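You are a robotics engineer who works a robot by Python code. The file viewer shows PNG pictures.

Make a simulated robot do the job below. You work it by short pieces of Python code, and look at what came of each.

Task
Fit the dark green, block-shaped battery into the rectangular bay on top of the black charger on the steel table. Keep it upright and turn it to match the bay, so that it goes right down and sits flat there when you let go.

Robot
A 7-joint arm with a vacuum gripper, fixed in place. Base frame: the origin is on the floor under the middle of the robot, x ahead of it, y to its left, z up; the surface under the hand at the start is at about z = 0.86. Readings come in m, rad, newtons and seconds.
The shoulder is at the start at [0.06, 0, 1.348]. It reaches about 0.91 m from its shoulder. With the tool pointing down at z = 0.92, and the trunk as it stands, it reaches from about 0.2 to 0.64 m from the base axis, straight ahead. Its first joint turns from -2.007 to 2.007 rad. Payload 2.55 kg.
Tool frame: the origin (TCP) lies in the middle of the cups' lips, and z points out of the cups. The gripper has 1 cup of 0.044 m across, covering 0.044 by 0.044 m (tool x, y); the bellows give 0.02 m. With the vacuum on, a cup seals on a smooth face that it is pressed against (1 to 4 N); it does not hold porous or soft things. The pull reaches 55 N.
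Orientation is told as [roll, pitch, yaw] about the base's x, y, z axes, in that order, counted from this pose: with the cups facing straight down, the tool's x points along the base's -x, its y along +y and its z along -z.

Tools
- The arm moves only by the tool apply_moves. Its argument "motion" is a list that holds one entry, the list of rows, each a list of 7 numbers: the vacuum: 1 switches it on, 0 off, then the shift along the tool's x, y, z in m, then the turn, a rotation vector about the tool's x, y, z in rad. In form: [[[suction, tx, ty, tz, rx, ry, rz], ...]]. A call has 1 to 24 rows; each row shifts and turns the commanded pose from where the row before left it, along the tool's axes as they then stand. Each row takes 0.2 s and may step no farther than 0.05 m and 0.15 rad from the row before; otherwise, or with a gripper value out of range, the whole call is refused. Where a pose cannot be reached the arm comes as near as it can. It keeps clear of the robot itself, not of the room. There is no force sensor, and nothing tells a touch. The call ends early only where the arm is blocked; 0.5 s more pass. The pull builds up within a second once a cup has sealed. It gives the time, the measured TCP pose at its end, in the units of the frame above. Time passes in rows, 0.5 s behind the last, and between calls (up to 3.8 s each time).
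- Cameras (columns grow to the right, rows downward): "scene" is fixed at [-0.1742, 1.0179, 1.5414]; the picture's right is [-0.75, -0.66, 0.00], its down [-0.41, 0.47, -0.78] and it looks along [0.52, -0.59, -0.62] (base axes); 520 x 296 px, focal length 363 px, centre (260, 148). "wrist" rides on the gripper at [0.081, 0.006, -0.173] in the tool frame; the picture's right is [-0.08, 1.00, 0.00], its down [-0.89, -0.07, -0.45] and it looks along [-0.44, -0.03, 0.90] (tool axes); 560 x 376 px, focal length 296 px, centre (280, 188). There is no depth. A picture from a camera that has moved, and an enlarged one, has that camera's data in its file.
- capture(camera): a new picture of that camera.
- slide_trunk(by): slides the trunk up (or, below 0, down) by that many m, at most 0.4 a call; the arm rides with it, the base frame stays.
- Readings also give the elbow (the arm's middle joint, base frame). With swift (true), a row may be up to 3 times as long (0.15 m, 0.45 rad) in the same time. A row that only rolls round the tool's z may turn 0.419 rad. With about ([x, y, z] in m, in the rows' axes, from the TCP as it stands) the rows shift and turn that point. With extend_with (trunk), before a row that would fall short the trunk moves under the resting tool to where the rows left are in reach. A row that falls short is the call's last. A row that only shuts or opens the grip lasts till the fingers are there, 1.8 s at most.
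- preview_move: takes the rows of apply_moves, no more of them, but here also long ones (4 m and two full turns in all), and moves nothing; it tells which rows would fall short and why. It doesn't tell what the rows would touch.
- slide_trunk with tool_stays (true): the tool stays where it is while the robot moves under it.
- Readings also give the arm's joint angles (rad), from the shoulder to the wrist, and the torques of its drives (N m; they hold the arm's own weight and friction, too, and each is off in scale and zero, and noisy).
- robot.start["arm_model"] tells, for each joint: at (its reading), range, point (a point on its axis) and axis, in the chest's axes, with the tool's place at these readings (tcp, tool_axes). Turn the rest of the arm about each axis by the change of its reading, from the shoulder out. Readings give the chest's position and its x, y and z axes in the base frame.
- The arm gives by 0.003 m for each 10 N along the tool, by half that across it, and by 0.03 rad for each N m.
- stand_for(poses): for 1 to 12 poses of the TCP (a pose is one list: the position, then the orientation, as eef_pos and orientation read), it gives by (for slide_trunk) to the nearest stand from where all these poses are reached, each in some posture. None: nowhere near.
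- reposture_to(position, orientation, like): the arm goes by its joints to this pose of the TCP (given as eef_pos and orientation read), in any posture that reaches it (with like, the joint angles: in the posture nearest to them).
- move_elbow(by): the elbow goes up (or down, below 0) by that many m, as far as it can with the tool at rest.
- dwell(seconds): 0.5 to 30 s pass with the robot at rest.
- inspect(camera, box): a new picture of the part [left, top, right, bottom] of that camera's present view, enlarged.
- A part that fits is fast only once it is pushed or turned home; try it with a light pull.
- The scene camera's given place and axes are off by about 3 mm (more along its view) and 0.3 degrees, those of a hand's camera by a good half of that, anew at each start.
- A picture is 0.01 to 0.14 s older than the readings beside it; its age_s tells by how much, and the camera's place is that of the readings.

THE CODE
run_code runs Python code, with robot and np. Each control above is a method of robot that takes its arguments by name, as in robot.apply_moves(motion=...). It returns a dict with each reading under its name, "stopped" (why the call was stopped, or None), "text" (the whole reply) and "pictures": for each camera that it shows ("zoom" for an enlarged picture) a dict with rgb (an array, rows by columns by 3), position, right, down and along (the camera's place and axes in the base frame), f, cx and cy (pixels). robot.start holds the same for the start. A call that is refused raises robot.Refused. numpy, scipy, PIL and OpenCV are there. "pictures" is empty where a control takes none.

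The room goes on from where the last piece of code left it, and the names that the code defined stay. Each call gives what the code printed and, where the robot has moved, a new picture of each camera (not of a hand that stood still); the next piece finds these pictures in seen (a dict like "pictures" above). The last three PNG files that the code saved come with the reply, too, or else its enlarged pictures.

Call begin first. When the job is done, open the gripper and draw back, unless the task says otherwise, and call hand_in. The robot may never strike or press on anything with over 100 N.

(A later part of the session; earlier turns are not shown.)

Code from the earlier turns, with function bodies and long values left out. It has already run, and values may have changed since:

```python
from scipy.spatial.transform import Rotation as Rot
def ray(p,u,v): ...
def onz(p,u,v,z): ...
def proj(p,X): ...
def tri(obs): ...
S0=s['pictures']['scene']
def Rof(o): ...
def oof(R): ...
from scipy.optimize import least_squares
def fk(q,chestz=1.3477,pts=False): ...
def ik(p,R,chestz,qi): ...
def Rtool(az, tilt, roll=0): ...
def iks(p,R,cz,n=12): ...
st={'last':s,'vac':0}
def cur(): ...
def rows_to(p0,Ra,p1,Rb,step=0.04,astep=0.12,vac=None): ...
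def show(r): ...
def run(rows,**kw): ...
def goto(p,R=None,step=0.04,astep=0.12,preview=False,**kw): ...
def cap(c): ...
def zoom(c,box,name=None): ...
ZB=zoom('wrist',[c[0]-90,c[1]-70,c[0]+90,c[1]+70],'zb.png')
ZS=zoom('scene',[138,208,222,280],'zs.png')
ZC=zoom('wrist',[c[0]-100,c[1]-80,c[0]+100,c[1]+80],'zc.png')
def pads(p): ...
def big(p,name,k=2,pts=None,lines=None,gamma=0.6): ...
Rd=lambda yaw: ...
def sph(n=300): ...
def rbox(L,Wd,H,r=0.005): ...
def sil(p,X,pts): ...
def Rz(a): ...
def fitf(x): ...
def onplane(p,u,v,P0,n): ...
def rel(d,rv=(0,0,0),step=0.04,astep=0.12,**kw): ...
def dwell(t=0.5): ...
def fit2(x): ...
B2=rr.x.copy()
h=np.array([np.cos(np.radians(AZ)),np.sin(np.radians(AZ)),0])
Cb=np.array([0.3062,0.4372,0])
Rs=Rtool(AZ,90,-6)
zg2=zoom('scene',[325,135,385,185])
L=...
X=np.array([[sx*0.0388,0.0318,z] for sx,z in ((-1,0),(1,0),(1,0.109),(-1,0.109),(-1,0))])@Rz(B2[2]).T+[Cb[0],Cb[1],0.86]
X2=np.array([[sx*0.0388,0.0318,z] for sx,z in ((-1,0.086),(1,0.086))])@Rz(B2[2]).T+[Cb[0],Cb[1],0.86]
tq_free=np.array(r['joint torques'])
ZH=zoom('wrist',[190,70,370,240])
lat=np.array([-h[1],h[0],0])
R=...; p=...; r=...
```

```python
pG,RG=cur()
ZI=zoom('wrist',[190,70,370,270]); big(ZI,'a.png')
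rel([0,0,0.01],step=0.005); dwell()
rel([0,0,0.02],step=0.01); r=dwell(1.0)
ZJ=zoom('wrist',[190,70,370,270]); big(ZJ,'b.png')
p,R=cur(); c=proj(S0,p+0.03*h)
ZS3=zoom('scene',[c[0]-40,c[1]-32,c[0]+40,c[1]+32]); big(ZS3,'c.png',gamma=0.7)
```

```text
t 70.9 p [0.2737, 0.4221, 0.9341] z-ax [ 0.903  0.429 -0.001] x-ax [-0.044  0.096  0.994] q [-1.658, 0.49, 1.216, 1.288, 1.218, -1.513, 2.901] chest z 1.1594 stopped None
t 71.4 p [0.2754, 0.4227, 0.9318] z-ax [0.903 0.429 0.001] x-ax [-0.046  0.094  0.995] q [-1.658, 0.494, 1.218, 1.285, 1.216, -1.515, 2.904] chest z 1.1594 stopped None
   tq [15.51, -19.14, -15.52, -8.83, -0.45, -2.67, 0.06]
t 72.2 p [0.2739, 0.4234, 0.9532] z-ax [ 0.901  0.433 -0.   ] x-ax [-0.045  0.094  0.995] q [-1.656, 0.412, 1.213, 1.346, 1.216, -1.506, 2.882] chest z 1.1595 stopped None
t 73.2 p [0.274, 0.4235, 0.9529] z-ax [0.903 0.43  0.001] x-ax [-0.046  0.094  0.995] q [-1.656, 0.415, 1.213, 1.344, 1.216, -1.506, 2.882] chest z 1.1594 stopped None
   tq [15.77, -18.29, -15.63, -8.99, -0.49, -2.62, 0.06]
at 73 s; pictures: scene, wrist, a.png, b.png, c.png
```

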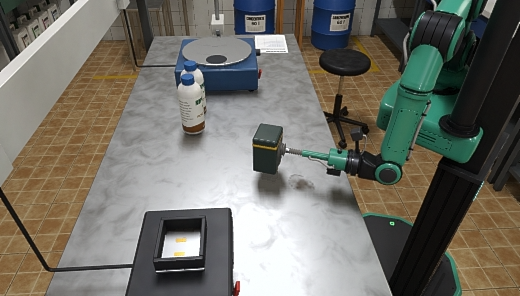

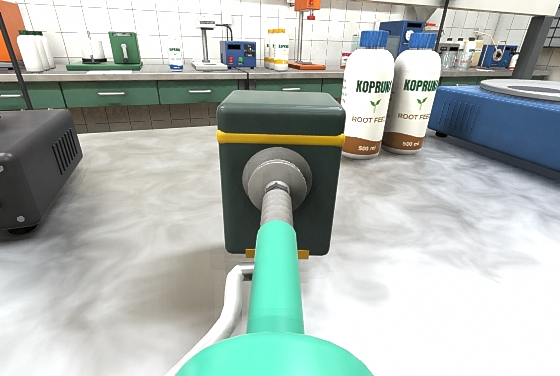

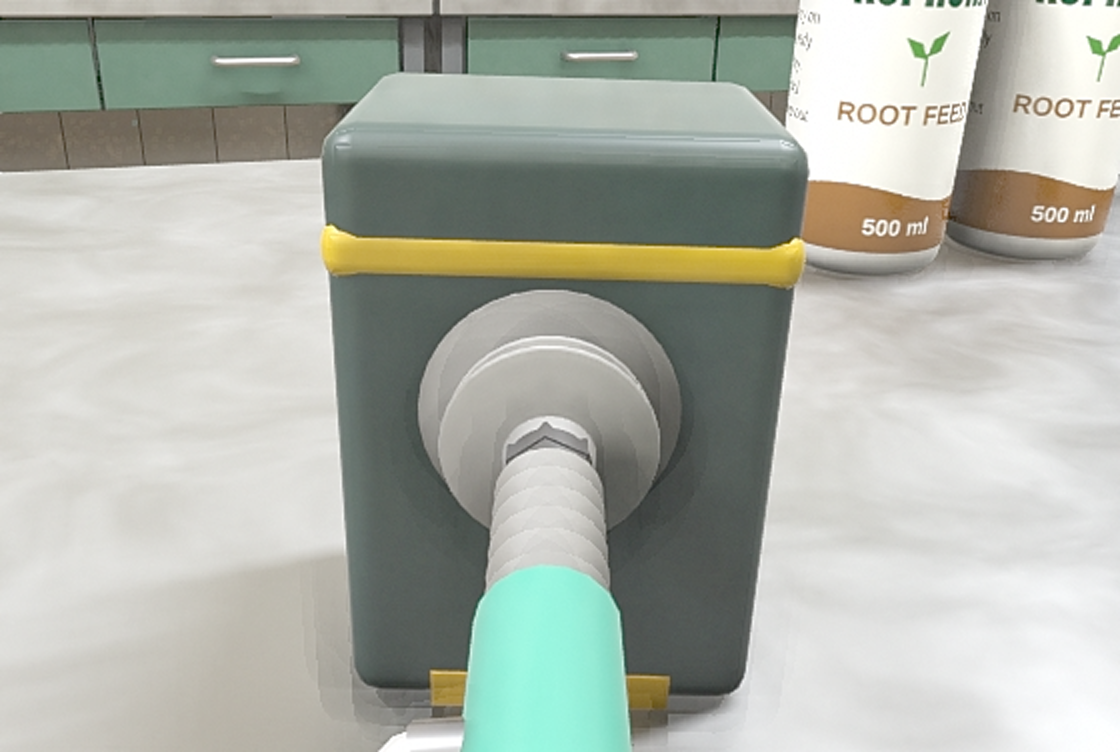

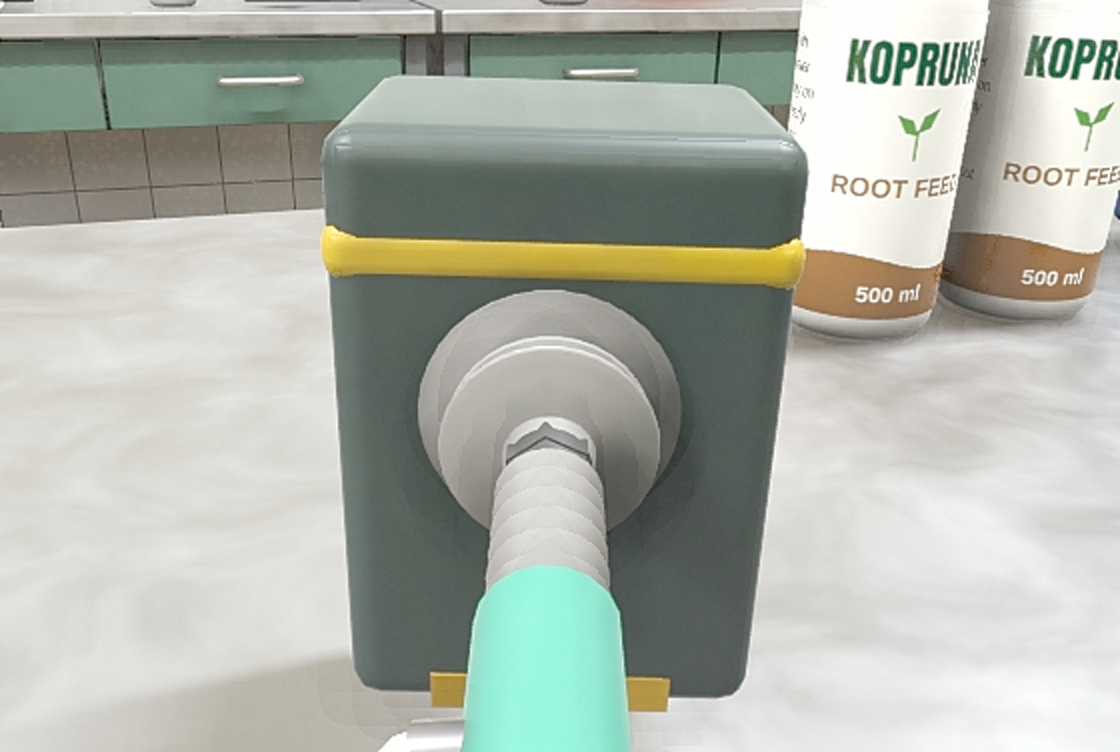

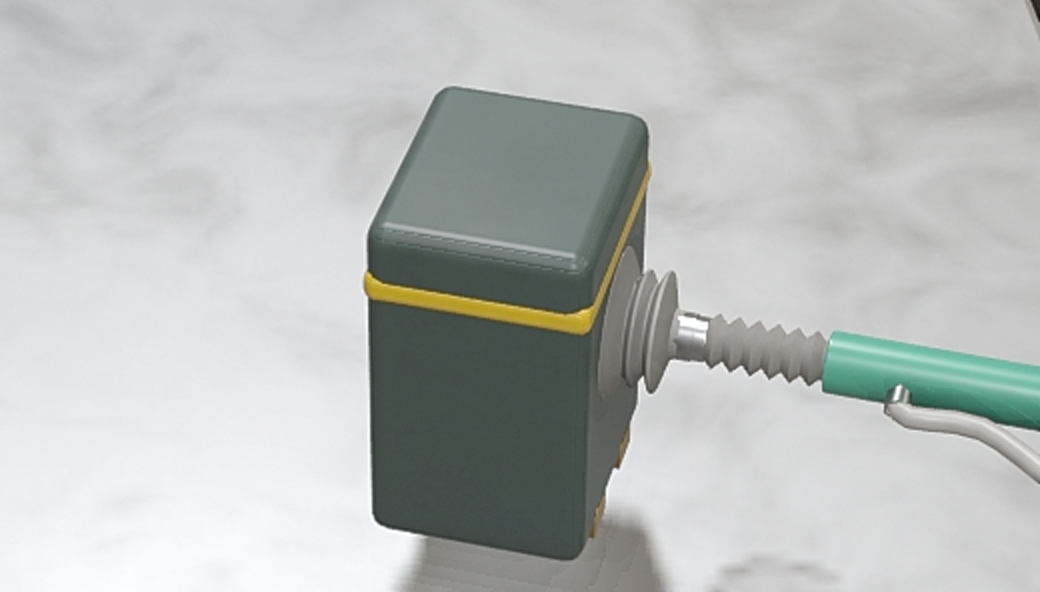

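```python
pJ,RJ=cur()
obs3=[(ZJ,np.array([(323,190),(333,350),(352,650),(400,690),(700,697),(749,650),(786,350),(807,190),(430,76),(700,85),(358,105),(770,110)])/2),
      (ZS3,np.array([(380,210),(425,112),(480,89),(610,110),(368,340),(372,490),(648,150),(420,536),(540,556)])/2)]
BX=rbox(0.0775,0.0635,0.109)
def fit3(x):
    Rb=Rot.from_rotvec([x[4],x[5],0]).as_matrix()@Rz(x[3])
    X=BX@Rb.T+x[:3]
    out=[]
    for p,pts in obs3:
        Xp=X+(x[6:9] if p is ZS3 else 0)
        out.append(sil(p,Xp,pts)*np.linalg.norm(X.mean(0)-p['position'])/p['f']*1000)
    return np.r_[np.concatenate(out),x[6:9]*100]
rr=least_squares(fit3,[0.303,0.437,0.89,B2[2],0,0,0,0,0],x_scale=0.01)
x=rr.x; print(x,np.degrees(x[3:6]),rr.fun.round(1))
Rb=Rot.from_rotvec([x[4],x[5],0]).as_matrix()@Rz(x[3])
tb=RJ.T@(x[:3]-pJ); Rtb=RJ.T@Rb; print('foot centre in tool',tb,'foot rel',(x[:3]-pJ)@h,(x[:3]-pJ)@lat,(x[:3]-pJ)[2])
print('fk',fk(np.array(st['last']['joint angles']),st['last']['chest position'][2])[0],pJ)
goto(pJ+[0,0.0,0.02],step=0.02)
p,R=cur()
goto([0.275,0.47,1.02],R,step=0.02,preview=True)
goto([0.275,0.47,1.02],R,step=0.02)
goto([0.265,0.53,1.10],R,step=0.02,preview=True)
goto([0.265,0.53,1.10],R,step=0.02)
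```

```text
[ 0.3028  0.4363  0.8911  2.0208  0.0011  0.0084  0.0028  0.0003 -0.0032] [115.7851   0.0624   0.4785] [ 0.   0.1  0.1 -0.   0.1 -0.  -0.2 -0.1  0.  -0.2 -0.3  0.5 -0.5  0.2
  0.2 -0.2  0.2  0.  -0.2  0.1 -0.3  0.3  0.  -0.3]
foot centre in tool [-0.0616 -0.0056  0.0315] foot rel 0.031533267361857506 -0.0008776157758784557 -0.06177326981609721
fk [0.2793 0.4227 0.952 ] [0.274  0.4235 0.9529]
t 74.1 p [0.2735, 0.4228, 0.9718] z-ax [0.903 0.43  0.001] x-ax [-0.046  0.094  0.995] q [-1.656, 0.335, 1.204, 1.405, 1.218, -1.497, 2.855] chest z 1.1594 stopped None
every row is in reach 4
t 75.5 p [0.2743, 0.4685, 1.0225] z-ax [0.902 0.432 0.001] x-ax [-0.046  0.094  0.995] q [-1.642, 0.281, 1.105, 1.384, 1.222, -1.433, 2.691] chest z 1.1594 stopped None
every row is in reach 5
t 76.9 p [0.2643, 0.5306, 1.1015] z-ax [0.903 0.43  0.   ] x-ax [-0.045  0.094  0.995] q [-1.653, 0.25, 0.953, 1.307, 1.278, -1.354, 2.438] chest z 1.1585 stopped None
at 77 s; pictures: scene, wrist
```

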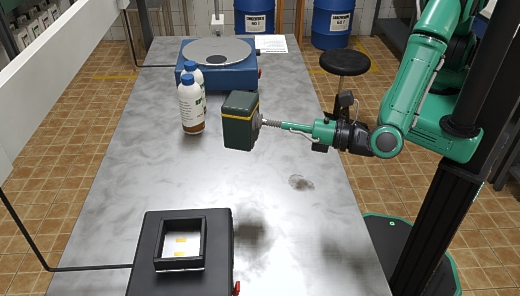

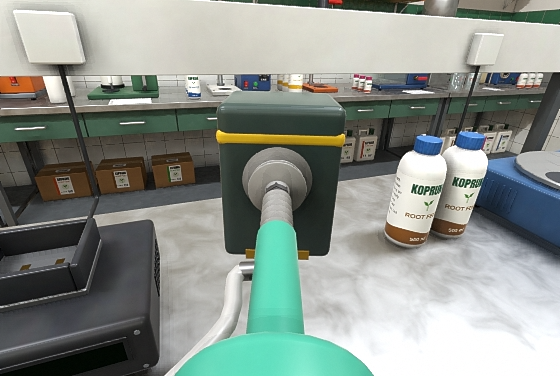

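```python
# bay frame: a along azimuth ~45 (short side), b along ~135 (long side)
edges=[(ZB,'b',1,0,[(240,268),(564,106)]),(ZB,'a',1,0,[(564,106),(796,432)]),(ZB,'a',-1,1,[(240,268),(487,628)]),(ZB,'b',-1,1,[(490,627),(796,433)]),
(ZC,'a',1,0,[(527,148),(731,426)]),(ZC,'b',-1,0,[(731,426),(567,585)]),(ZC,'a',-1,1,[(412,372),(565,583)]),(ZC,'b',1,1,[(482,178),(525,146)]),
(ZS,'b',-1,0,[(408,177),(690,163)]),(ZS,'a',1,0,[(408,177),(368,408)]),(ZS,'a',-1,1,[(690,170),(677,390)]),(ZS,'b',1,1,[(340,411),(675,395)])]
padobs=[(ZB,(252.3,147.3),1),(ZC,(248.4,153.6),1),(ZS,(257.2,188.7),1),(ZB,(298.5,212.1),-1),(ZC,(287.6,207.0),-1),(ZS,(264.4,132.6),-1)]
def fitb(x):
    c=np.array([x[0],x[1],0]);Rb=Rz(x[2]);out=[]
    off=lambda p: x[10:13] if p is ZS else (x[13:16] if p is ZB else -x[13:16])
    for p,ax,sg,top,pts in edges:
        i=0 if ax=='a' else 1
        P=c+off(p)+Rb[:,i]*sg*x[3+i]/2+[0,0,x[5]+top*(x[6]-0.0012)]; D=Rb[:,1-i]
        for u,v in pts:
            o,d=ray(p,u/2,v/2); m=np.cross(d,D); m/=np.linalg.norm(m); out.append(1000*(P-o)@m)
    for p,uv,sg in padobs:
        P=c+off(p)+Rb@[x[7],x[8]+sg*x[9],x[5]+0.0003]
        out+=list((proj(p,P)-uv)*np.linalg.norm(P-p['position'])/p['f']*1000)
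    return np.r_[out,x[10:13]*100,x[13:16]*300]
rr=least_squares(fitb,[0.223,0.79,0.785,0.073,0.086,0.953,0.031,0,0,0.016,0,0,0,0,0,0],x_scale=0.01)
BY=rr.x; print(BY,np.degrees(BY[2]),rr.fun.round(1))
ha=Rz(BY[2])[:,0]; hb=Rz(BY[2])[:,1]
Rbat=Rz(BY[2]+np.pi/2); Rt=Rbat@Rtb.T
def tcp_for(foot): return np.array(foot)-Rt@tb
bc=np.array([BY[0],BY[1],0])
print(tcp_for(bc+[0,0,BY[5]]))
t1=tcp_for(bc-0.11*hb-0.04*ha+[0,0,1.04])
goto(t1,Rt,step=0.02,astep=0.06,preview=True)
```

```text
[0.2216 0.7879 0.7832 0.0745 0.0881 0.9547 0.031  0.0042 0.0002 0.0159
 0.002  0.0026 0.0008 0.0001 0.0004 0.0017] 44.874949944336144 [ 0.5  0.2 -0.   0.1 -0.6  0.7 -0.   0.3 -0.3 -0.3  1.  -0.9 -0.1 -0.
 -0.5 -0.3 -0.3 -0.2  0.3  0.2 -0.5  0.5 -0.2  0.3 -0.3 -0.4  0.6  0.1
  0.2 -0.1 -0.3 -0.3  0.4 -0.1  0.2 -0.2  0.2  0.3  0.1  0.   0.1  0.5]
[0.198  0.7662 1.0162]
every row is in reach 7
at 77 s; pictures: scene, wrist
```

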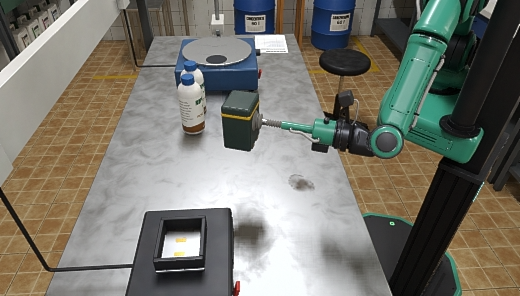

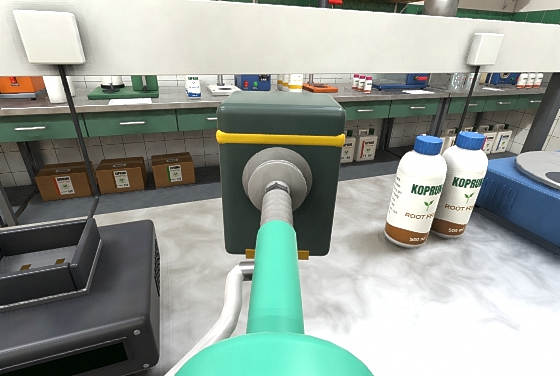

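```python
goto(t1,Rt,step=0.02,astep=0.06); dwell()
def rect(c,R,a,b,z): return np.array([[sa*a/2,sb*b/2,0] for sa,sb in((-1,-1),(1,-1),(1,1),(-1,1),(-1,-1))])@R.T+c+[0,0,z]
def baylines(off=0): return [rect(bc+off,Rz(BY[2]),BY[3],BY[4],BY[5]),rect(bc+off,Rz(BY[2]),BY[3],BY[4],BY[5]+BY[6])]
WK=cap('wrist'); c=proj(WK,bc+[0,0,0.97]); print(c)
ZK=zoom('wrist',[c[0]-90,c[1]-70,c[0]+90,c[1]+70]); big(ZK,'a.png',lines=baylines())
```

```text
t 78.7 p [0.2482, 0.6599, 1.0995] z-ax [0.714 0.7   0.015] x-ax [-0.087  0.068  0.994] q [-1.571, 0.459, 0.867, 1.073, 0.937, -1.086, 2.459] chest z 1.1582 stopped None
t 79.2 p [0.2488, 0.6597, 1.099] z-ax [0.712 0.702 0.015] x-ax [-0.09   0.07   0.994] q [-1.571, 0.457, 0.867, 1.075, 0.937, -1.086, 2.459] chest z 1.1582 stopped None
   tq [18.3, -21.6, -21.69, -15.42, -1.27, -2.21, 0.04]
[169.0508 263.6228]
at 79 s; pictures: scene, wrist, a.png
```

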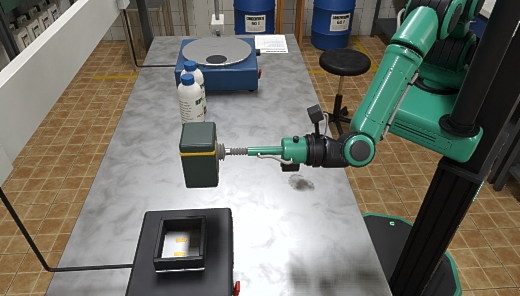

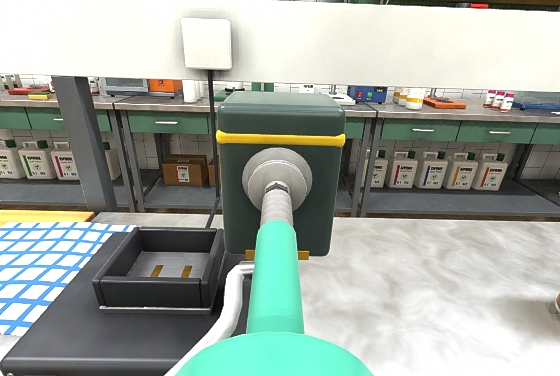

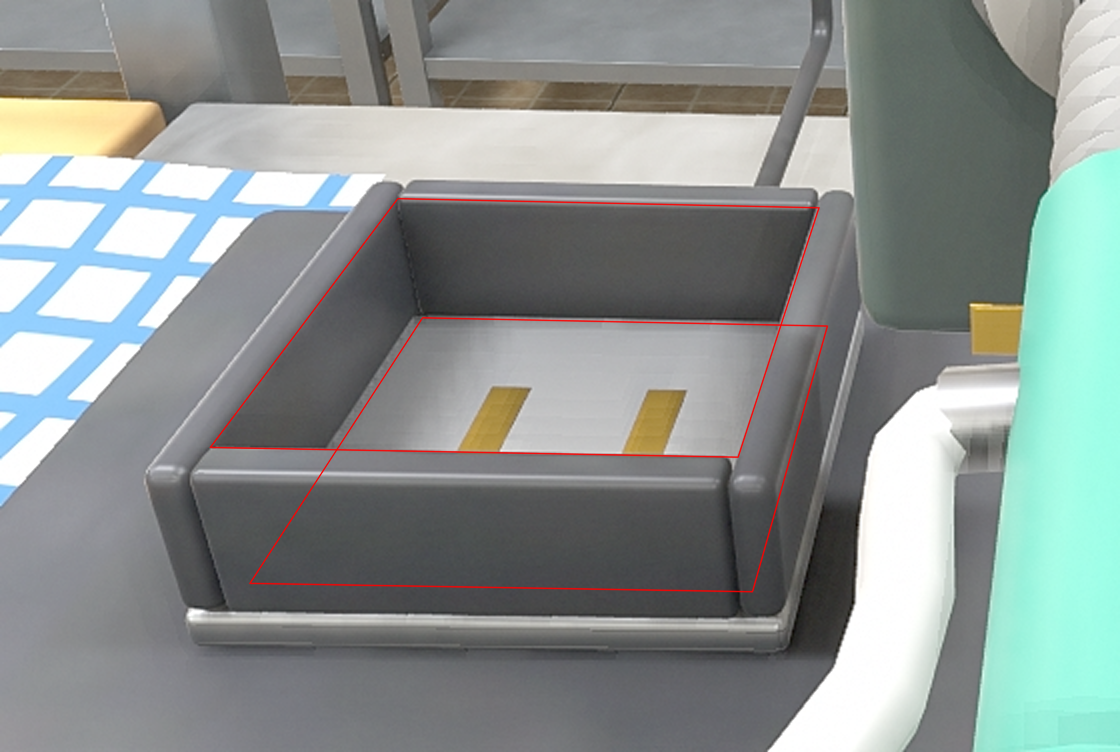

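```python
def foot():
    p,R=cur(); f=p+R@tb; Rb=R@Rtb
    e=Rz(BY[2]).T@Rot.from_matrix(Rb@Rbat.T).as_rotvec()
    print('foot a,b,z(mm)',np.round([1000*(f-bc)@ha,1000*(f-bc)@hb,1000*(f[2]-BY[5])],1),'rot err deg (a,b,z)',np.degrees(e).round(2)); return f,Rb
t2=tcp_for(bc+[0,0,1.035])
goto(t2,Rt,step=0.015,preview=True)
goto(t2,Rt,step=0.015); dwell(); foot()
t3=tcp_for(bc+[0,0,1.001])
print(robot.preview_move(motion=[rows_to(*cur(),tcp_for(bc+[0,0,0.95]),Rt,0.01)])['text'])
goto(t3,Rt,step=0.008); dwell(); f,Rb=foot()
def look():
    f,Rb=foot()
    global ZL,ZM
    ZL=zoom('wrist',[180,170,380,330]); big(ZL,'a.png',lines=baylines()+[rect(f,Rb,0.0775,0.0635,0)])
    ZM=zoom('scene',[125,165,245,285]); o=np.array([0.0022,0.0018,0.0])
    big(ZM,'b.png',k=3)
look()
```

```text
every row is in reach 8
t 82.0 p [0.1955, 0.7682, 1.0966] z-ax [0.713 0.702 0.003] x-ax [-0.077  0.075  0.994] q [-1.66, 0.972, 0.501, 0.634, 1.175, -0.991, 2.119] chest z 1.1582 stopped None
t 82.5 p [0.1959, 0.7669, 1.0978] z-ax [0.712 0.702 0.003] x-ax [-0.078  0.075  0.994] q [-1.66, 0.972, 0.501, 0.634, 1.175, -0.99, 2.119] chest z 1.1583 stopped None
   tq [24.27, -25.63, -19.39, -12.8, -1.72, -1.56, 0.04]
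foot a,b,z(mm) [-1.4  2.1 81.4] rot err deg (a,b,z) [0.04 0.32 0.05]
every row is in reach
t 83.9 p [0.1985, 0.7661, 1.0623] z-ax [0.711 0.703 0.007] x-ax [-0.082  0.073  0.994] q [-1.655, 1.054, 0.504, 0.593, 1.141, -1.009, 2.171] chest z 1.1595 stopped None
t 84.4 p [0.1984, 0.7659, 1.0625] z-ax [0.712 0.703 0.007] x-ax [-0.082  0.074  0.994] q [-1.655, 1.052, 0.504, 0.593, 1.141, -1.007, 2.169] chest z 1.1595 stopped None
   tq [24.21, -26.86, -20.3, -13.01, -1.64, -1.6, 0.04]
foot a,b,z(mm) [-0.1 -0.5 46.2] rot err deg (a,b,z) [-0.07  0.09  0.06]
foot a,b,z(mm) [-0.1 -0.5 46.2] rot err deg (a,b,z) [-0.07  0.09  0.06]
at 84 s; pictures: scene, wrist, a.png, b.png
```

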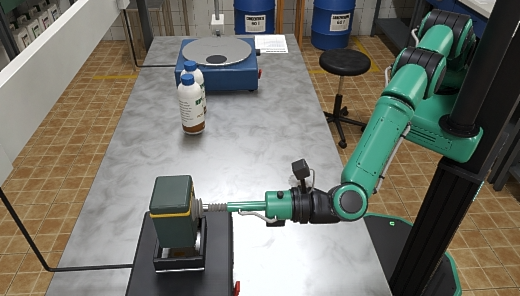

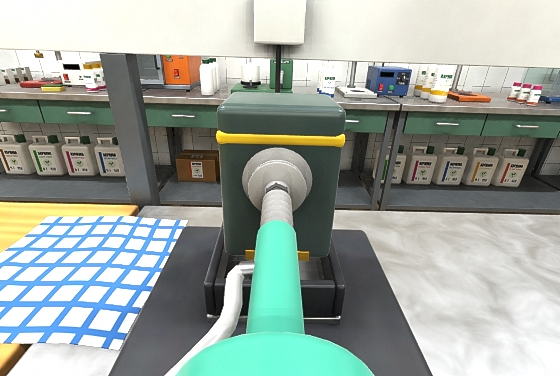

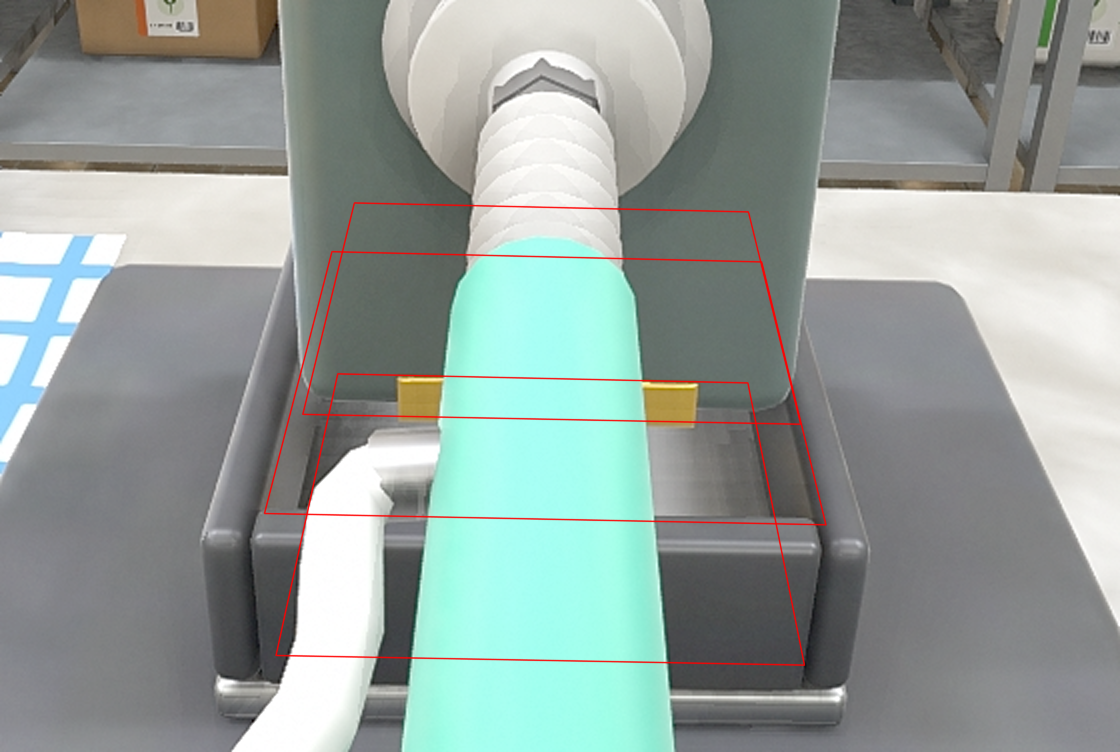

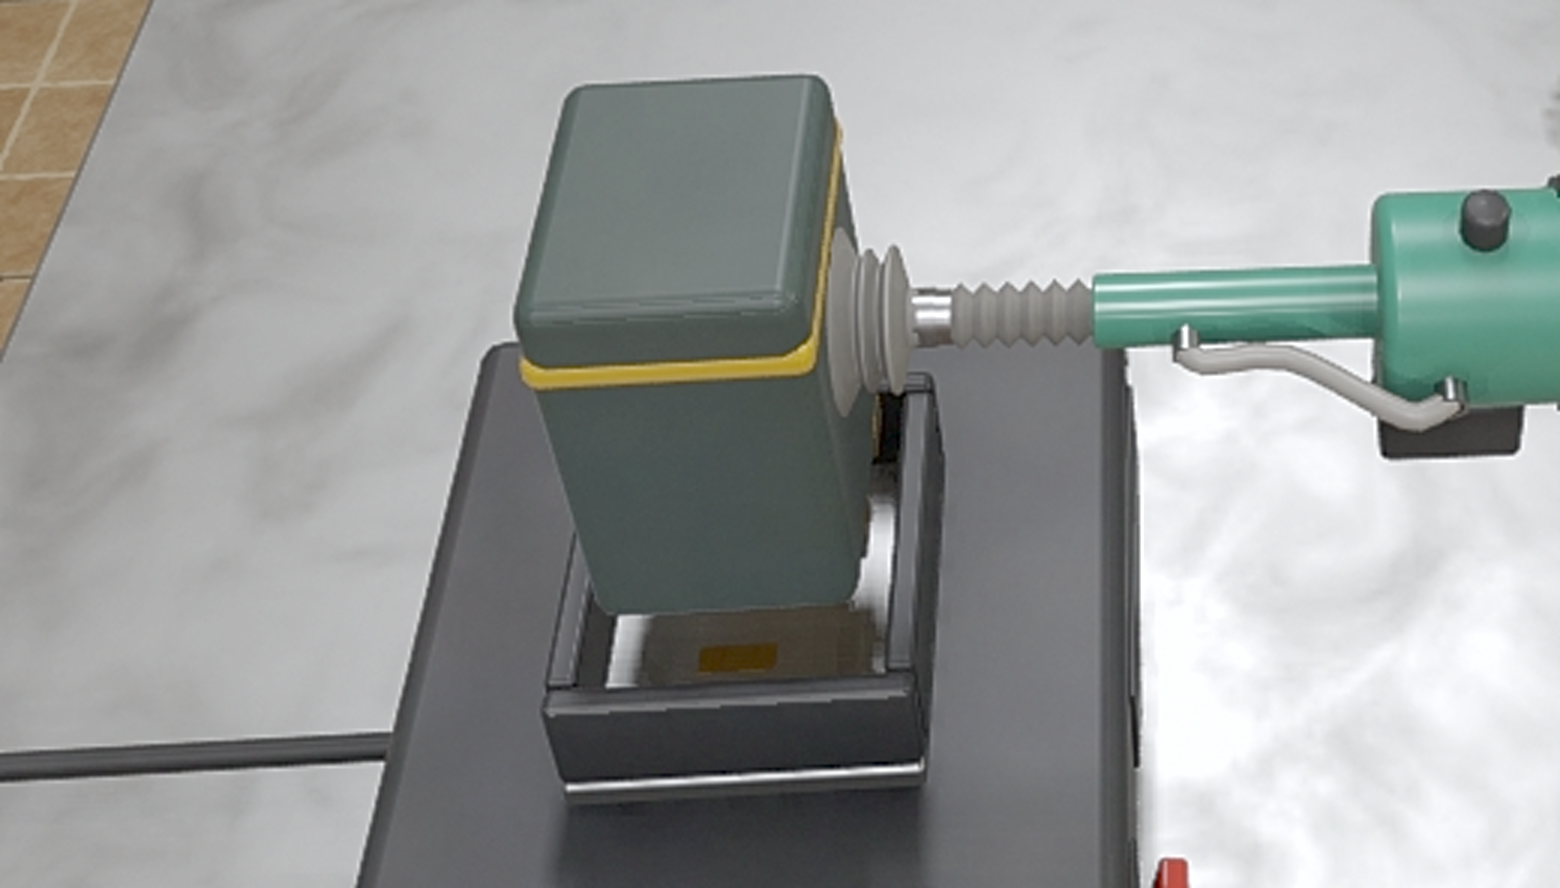

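```python
rel([0,0,-0.013],step=0.004); r=dwell(); tq_b=np.array(r['joint torques']); look()
```

```text
t 85.4 p [0.1989, 0.7676, 1.0495] z-ax [0.712 0.702 0.007] x-ax [-0.082  0.074  0.994] q [-1.656, 1.091, 0.496, 0.572, 1.138, -1.012, 2.178] chest z 1.1595 stopped None
t 85.9 p [0.1991, 0.7671, 1.0488] z-ax [0.711 0.703 0.006] x-ax [-0.083  0.075  0.994] q [-1.656, 1.096, 0.492, 0.569, 1.138, -1.011, 2.178] chest z 1.1595 stopped None
   tq [24.17, -28.23, -20.04, -12.82, -1.68, -1.61, 0.11]
foot a,b,z(mm) [ 1.3 -0.2 32.5] rot err deg (a,b,z) [-0.19  0.12  0.12]
at 86 s; pictures: scene, wrist, a.png, b.png
```

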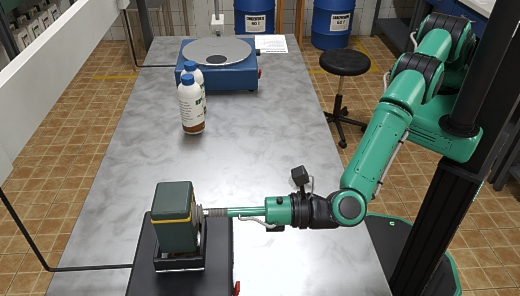

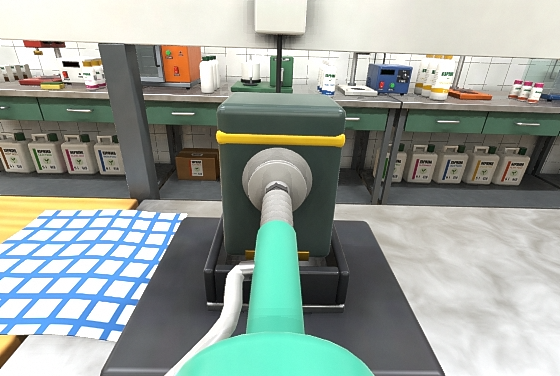

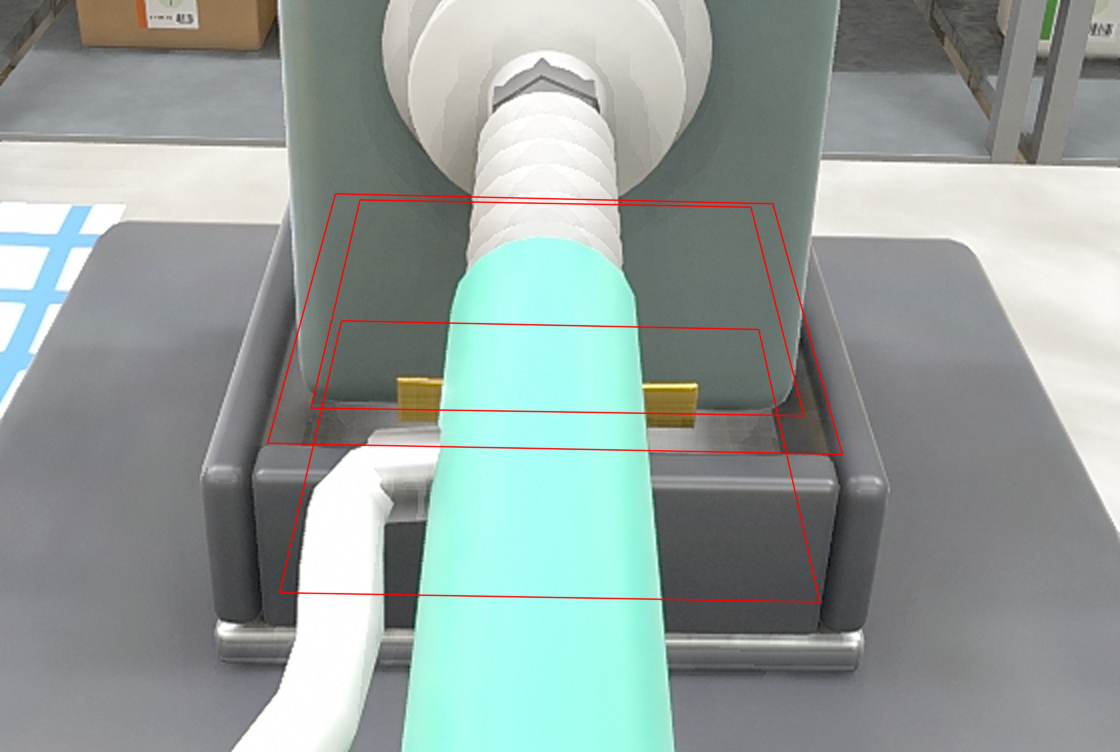

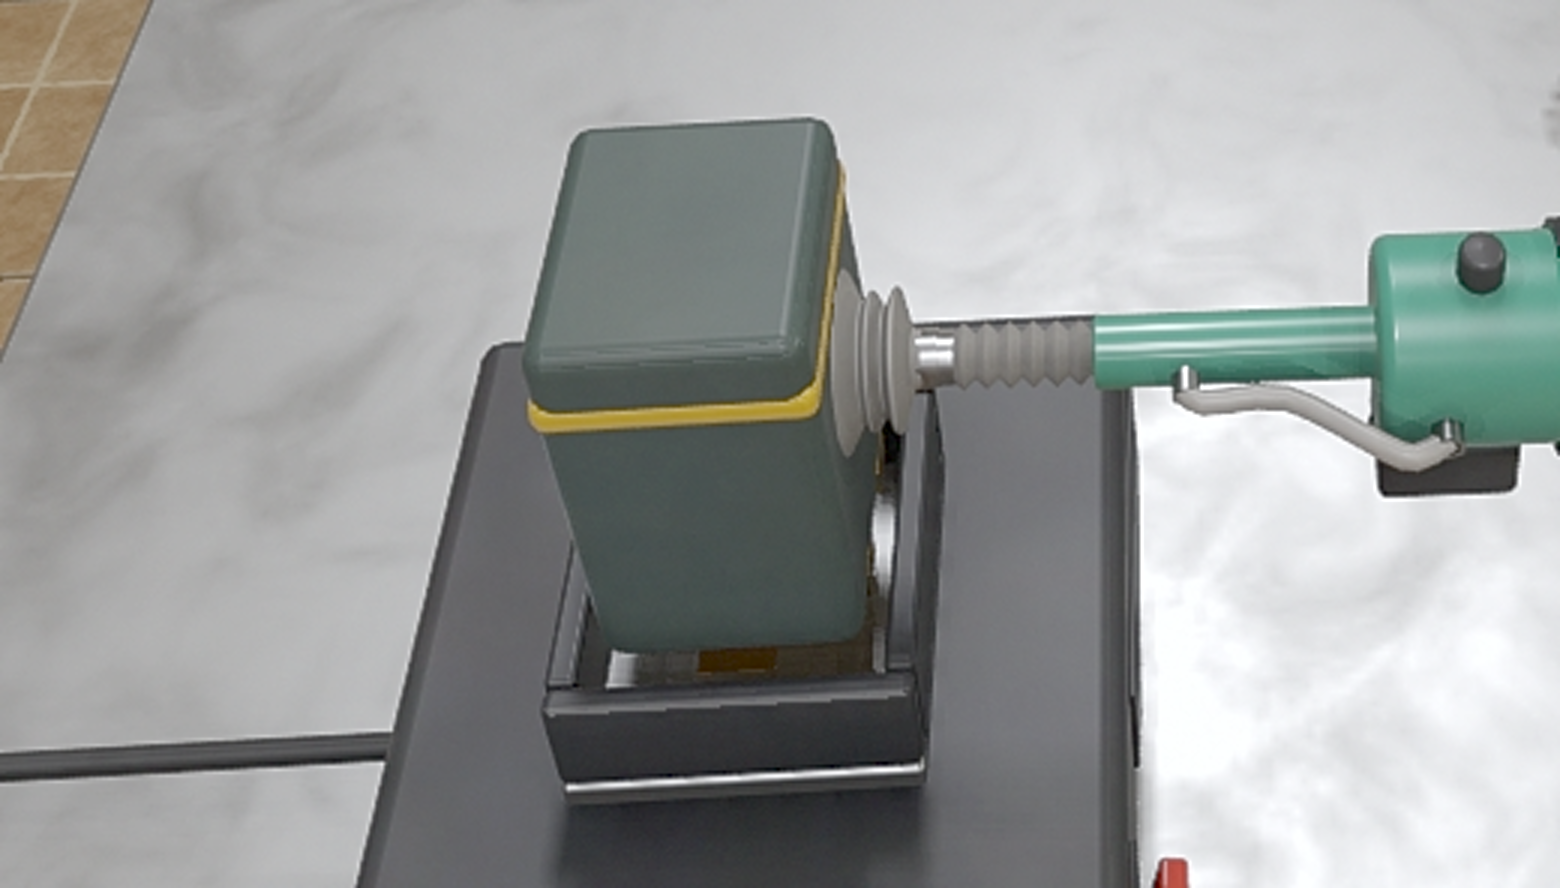

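```python
for dz in (0.008,0.008,0.008,0.004,0.002,0.002,0.002,0.002,0.002):
    rel([0,0,-dz],step=0.003); r=dwell(); f,Rb=foot()
    dq=np.array(r['joint torques'])-tq_b; print('    dq',dq.round(2))
    if abs(dq[4])>0.5 or abs(dq[5])>0.5 or f[2]<BY[5]-0.003: break
look()
```

```text
t 86.9 p [0.1982, 0.7684, 1.0417] z-ax [0.713 0.701 0.007] x-ax [-0.083  0.074  0.994] q [-1.656, 1.115, 0.49, 0.56, 1.134, -1.014, 2.185] chest z 1.1594 stopped None
t 87.4 p [0.1983, 0.7683, 1.0417] z-ax [0.71  0.704 0.006] x-ax [-0.082  0.073  0.994] q [-1.656, 1.114, 0.49, 0.56, 1.134, -1.014, 2.185] chest z 1.1595 stopped None
   tq [24.09, -27.83, -20.24, -12.99, -1.61, -1.61, 0.07]
foot a,b,z(mm) [ 1.5  1.4 25.4] rot err deg (a,b,z) [-0.01  0.11  0.18]
    dq [-0.08  0.4  -0.2  -0.17  0.07  0.   -0.04]
t 88.2 p [0.1989, 0.7664, 1.0324] z-ax [0.711 0.703 0.007] x-ax [-0.081  0.072  0.994] q [-1.656, 1.145, 0.482, 0.543, 1.131, -1.016, 2.19] chest z 1.1595 stopped None
t 88.7 p [0.1988, 0.7665, 1.0325] z-ax [0.711 0.703 0.007] x-ax [-0.082  0.073  0.994] q [-1.656, 1.145, 0.48, 0.543, 1.133, -1.016, 2.189] chest z 1.1595 stopped None
   tq [24.16, -28.13, -20.26, -12.82, -1.57, -1.58, 0.04]
foot a,b,z(mm) [ 0.6 -0.3 16.2] rot err deg (a,b,z) [-0.01  0.1   0.12]
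    dq [-0.01  0.1  -0.22  0.    0.11  0.03 -0.07]
t 89.9 p [0.198, 0.7675, 1.0252] z-ax [0.711 0.703 0.007] x-ax [-0.082  0.073  0.994] q [-1.656, 1.173, 0.473, 0.527, 1.129, -1.018, 2.194] chest z 1.1595 stopped None
t 90.4 p [0.1978, 0.7676, 1.0251] z-ax [0.709 0.705 0.006] x-ax [-0.082  0.073  0.994] q [-1.656, 1.173, 0.473, 0.527, 1.129, -1.018, 2.194] chest z 1.1595 stopped None
   tq [24.18, -28.21, -20.36, -12.96, -1.56, -1.58, 0.05]
foot a,b,z(mm) [0.7 1.3 8.8] rot err deg (a,b,z) [-0.01  0.13  0.29]
    dq [ 0.01  0.02 -0.32 -0.14  0.12  0.03 -0.06]
t 91.3 p [0.1981, 0.767, 1.0191] z-ax [0.711 0.703 0.006] x-ax [-0.081  0.074  0.994] q [-1.656, 1.187, 0.469, 0.522, 1.127, -1.019, 2.197] chest z 1.1595 stopped None
t 91.8 p [0.1979, 0.7671, 1.0191] z-ax [0.714 0.7   0.006] x-ax [-0.08   0.073  0.994] q [-1.656, 1.187, 0.469, 0.522, 1.127, -1.019, 2.197] chest z 1.1595 stopped None
   tq [24.2, -28.45, -20.37, -12.89, -1.53, -1.56, 0.04]
foot a,b,z(mm) [0.4 0.7 2.8] rot err deg (a,b,z) [ 0.04  0.11 -0.17]
    dq [ 0.03 -0.22 -0.33 -0.07  0.15  0.05 -0.07]
t 92.3 p [0.1994, 0.767, 1.0187] z-ax [0.714 0.7   0.006] x-ax [-0.08   0.073  0.994] q [-1.656, 1.185, 0.475, 0.524, 1.124, -1.021, 2.203] chest z 1.1595 stopped None
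t 92.8 p [0.1994, 0.7671, 1.0189] z-ax [0.714 0.7   0.006] x-ax [-0.08   0.073  0.994] q [-1.656, 1.185, 0.473, 0.524, 1.124, -1.021, 2.203] chest z 1.1595 stopped None
   tq [23.98, -28.45, -20.38, -12.87, -1.5, -1.56, 0.05]
foot a,b,z(mm) [ 1.5 -0.4  2.6] rot err deg (a,b,z) [ 0.04  0.11 -0.17]
    dq [-0.19 -0.22 -0.34 -0.05  0.18  0.05 -0.06]
t 93.4 p [0.1982, 0.7677, 1.0169] z-ax [0.714 0.7   0.016] x-ax [-0.085  0.064  0.994] q [-1.656, 1.201, 0.469, 0.511, 1.117, -1.028, 2.21] chest z 1.1595 stopped None
t 93.9 p [0.1982, 0.7677, 1.0169] z-ax [0.713 0.701 0.017] x-ax [-0.087  0.064  0.994] q [-1.656, 1.203, 0.468, 0.51, 1.117, -1.028, 2.21] chest z 1.1595 stopped None
   tq [24.14, -26.64, -19.24, -12.04, -1.08, -0.98, 0.02]
foot a,b,z(mm) [1.7 1.1 0.9] rot err deg (a,b,z) [ 0.16 -0.49 -0.02]
    dq [-0.03  1.59  0.8   0.78  0.6   0.63 -0.09]
foot a,b,z(mm) [1.7 1.1 0.9] rot err deg (a,b,z) [ 0.16 -0.49 -0.02]
at 94 s; pictures: scene, wrist, a.png, b.png
```

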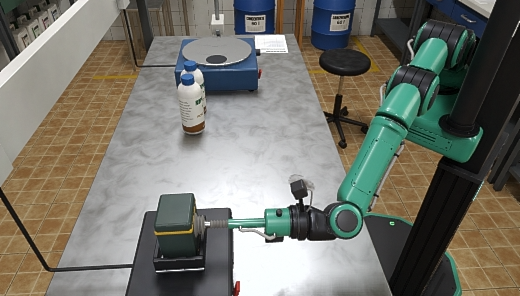

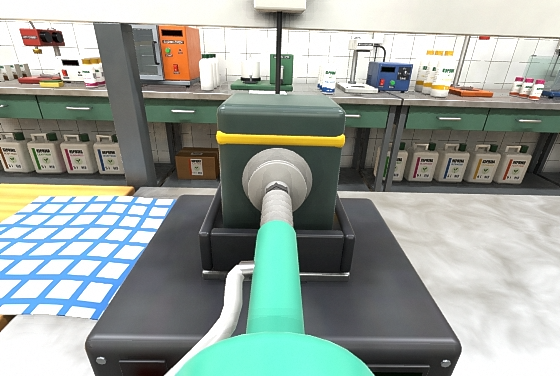

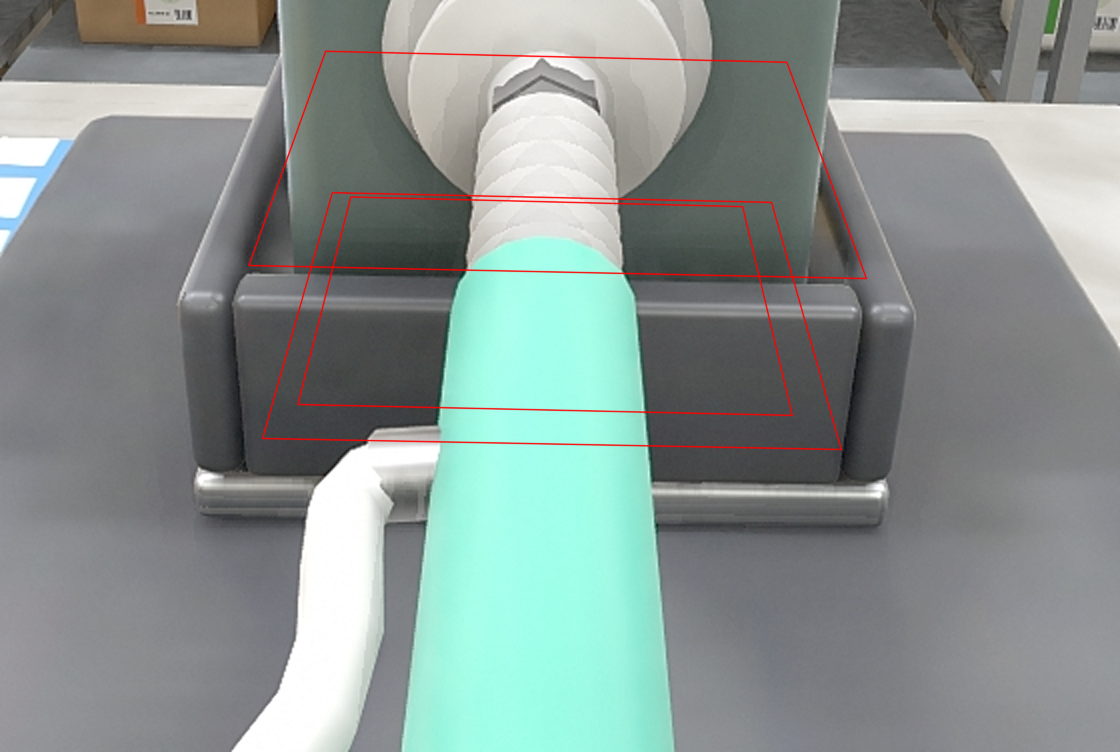

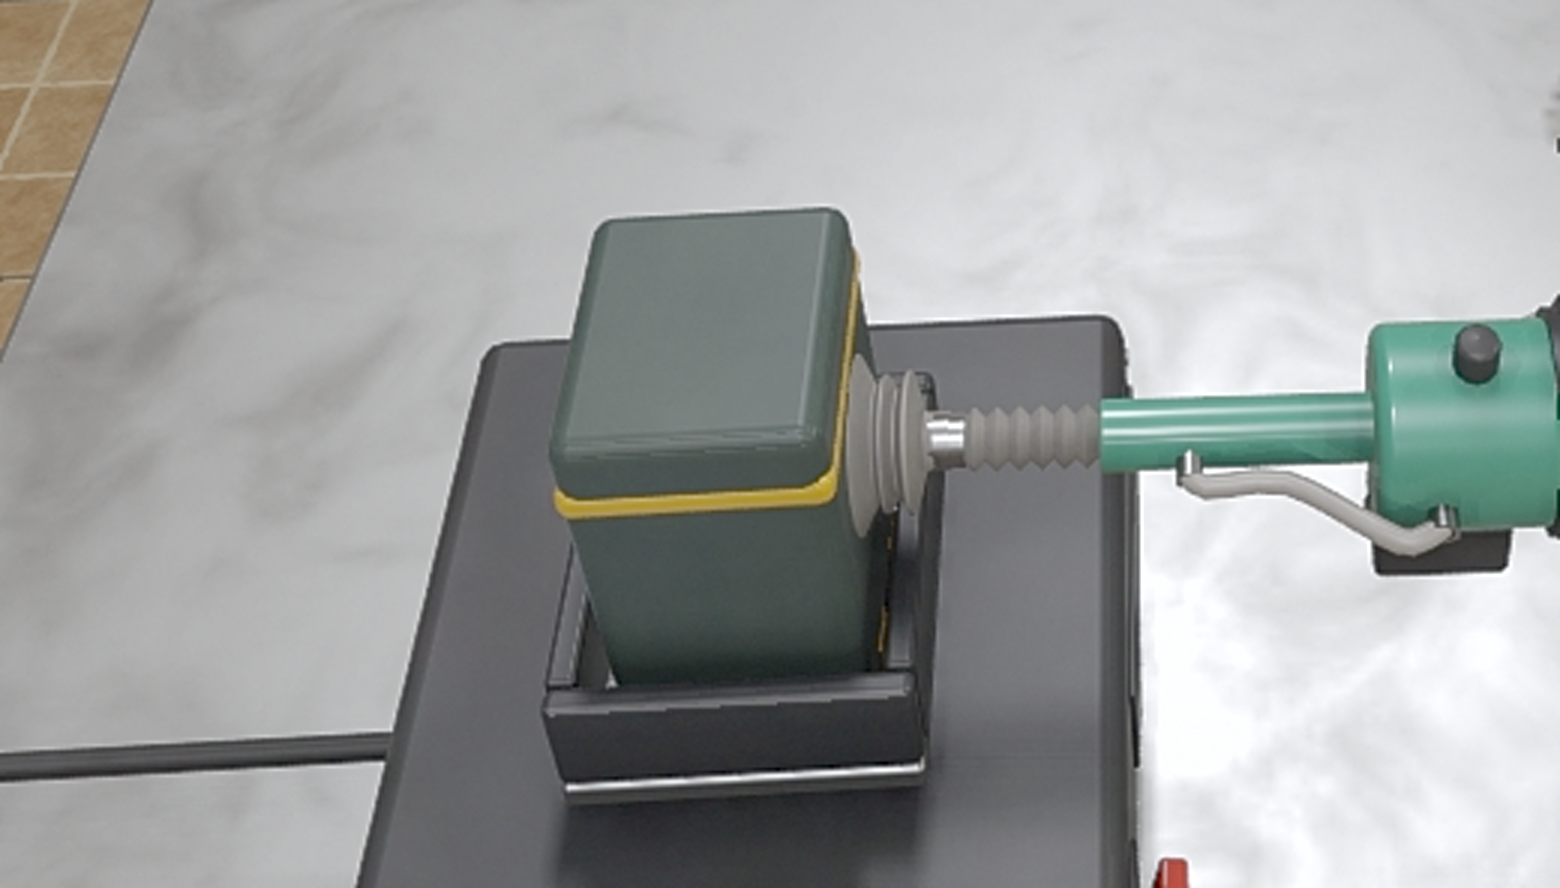

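```python
st['vac']=0
run([[0,0,0,0,0,0,0]]); dwell(1.5)
rel(-0.012*ha,step=0.004); dwell()
rel(-0.05*ha+[0,0,0.01],step=0.015); dwell()
ZL=zoom('wrist',[170,60,390,280]); big(ZL,'a.png',lines=baylines())
ZM=zoom('scene',[125,175,245,285]); big(ZM,'b.png',k=2)
```

```text
t 95.4 p [0.1995, 0.7663, 1.0166] z-ax [0.712 0.702 0.008] x-ax [-0.081  0.071  0.994] q [-1.665, 1.157, 0.501, 0.539, 1.117, -1.04, 2.22] chest z 1.1593 stopped None
t 96.9 p [0.1994, 0.7666, 1.0165] z-ax [0.714 0.7   0.008] x-ax [-0.082  0.071  0.994] q [-1.665, 1.159, 0.499, 0.539, 1.117, -1.04, 2.22] chest z 1.1593 stopped None
   tq [0.49, -20.03, -10.84, -5.97, -0.71, -0.7, 0.07]
t 98.0 p [0.1907, 0.7578, 1.0179] z-ax [0.712 0.703 0.009] x-ax [-0.082  0.071  0.994] q [-1.681, 1.107, 0.543, 0.578, 1.114, -1.065, 2.246] chest z 1.1593 stopped None
t 98.5 p [0.1908, 0.7579, 1.0176] z-ax [0.713 0.701 0.008] x-ax [-0.081  0.071  0.994] q [-1.681, 1.108, 0.541, 0.576, 1.114, -1.065, 2.244] chest z 1.1593 stopped None
   tq [0.48, -19.54, -10.62, -5.67, -0.67, -0.71, 0.04]
t 99.9 p [0.1564, 0.7216, 1.027] z-ax [0.712 0.702 0.008] x-ax [-0.082  0.072  0.994] q [-1.756, 0.911, 0.682, 0.726, 1.133, -1.155, 2.311] chest z 1.1593 stopped None
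t 100.4 p [0.1563, 0.7216, 1.0273] z-ax [0.712 0.703 0.008] x-ax [-0.081  0.071  0.994] q [-1.756, 0.913, 0.681, 0.726, 1.133, -1.155, 2.311] chest z 1.1593 stopped None
   tq [0.47, -18.45, -10.47, -5.47, -0.68, -0.75, 0.06]
at 100 s; pictures: scene, wrist, a.png, b.png
```

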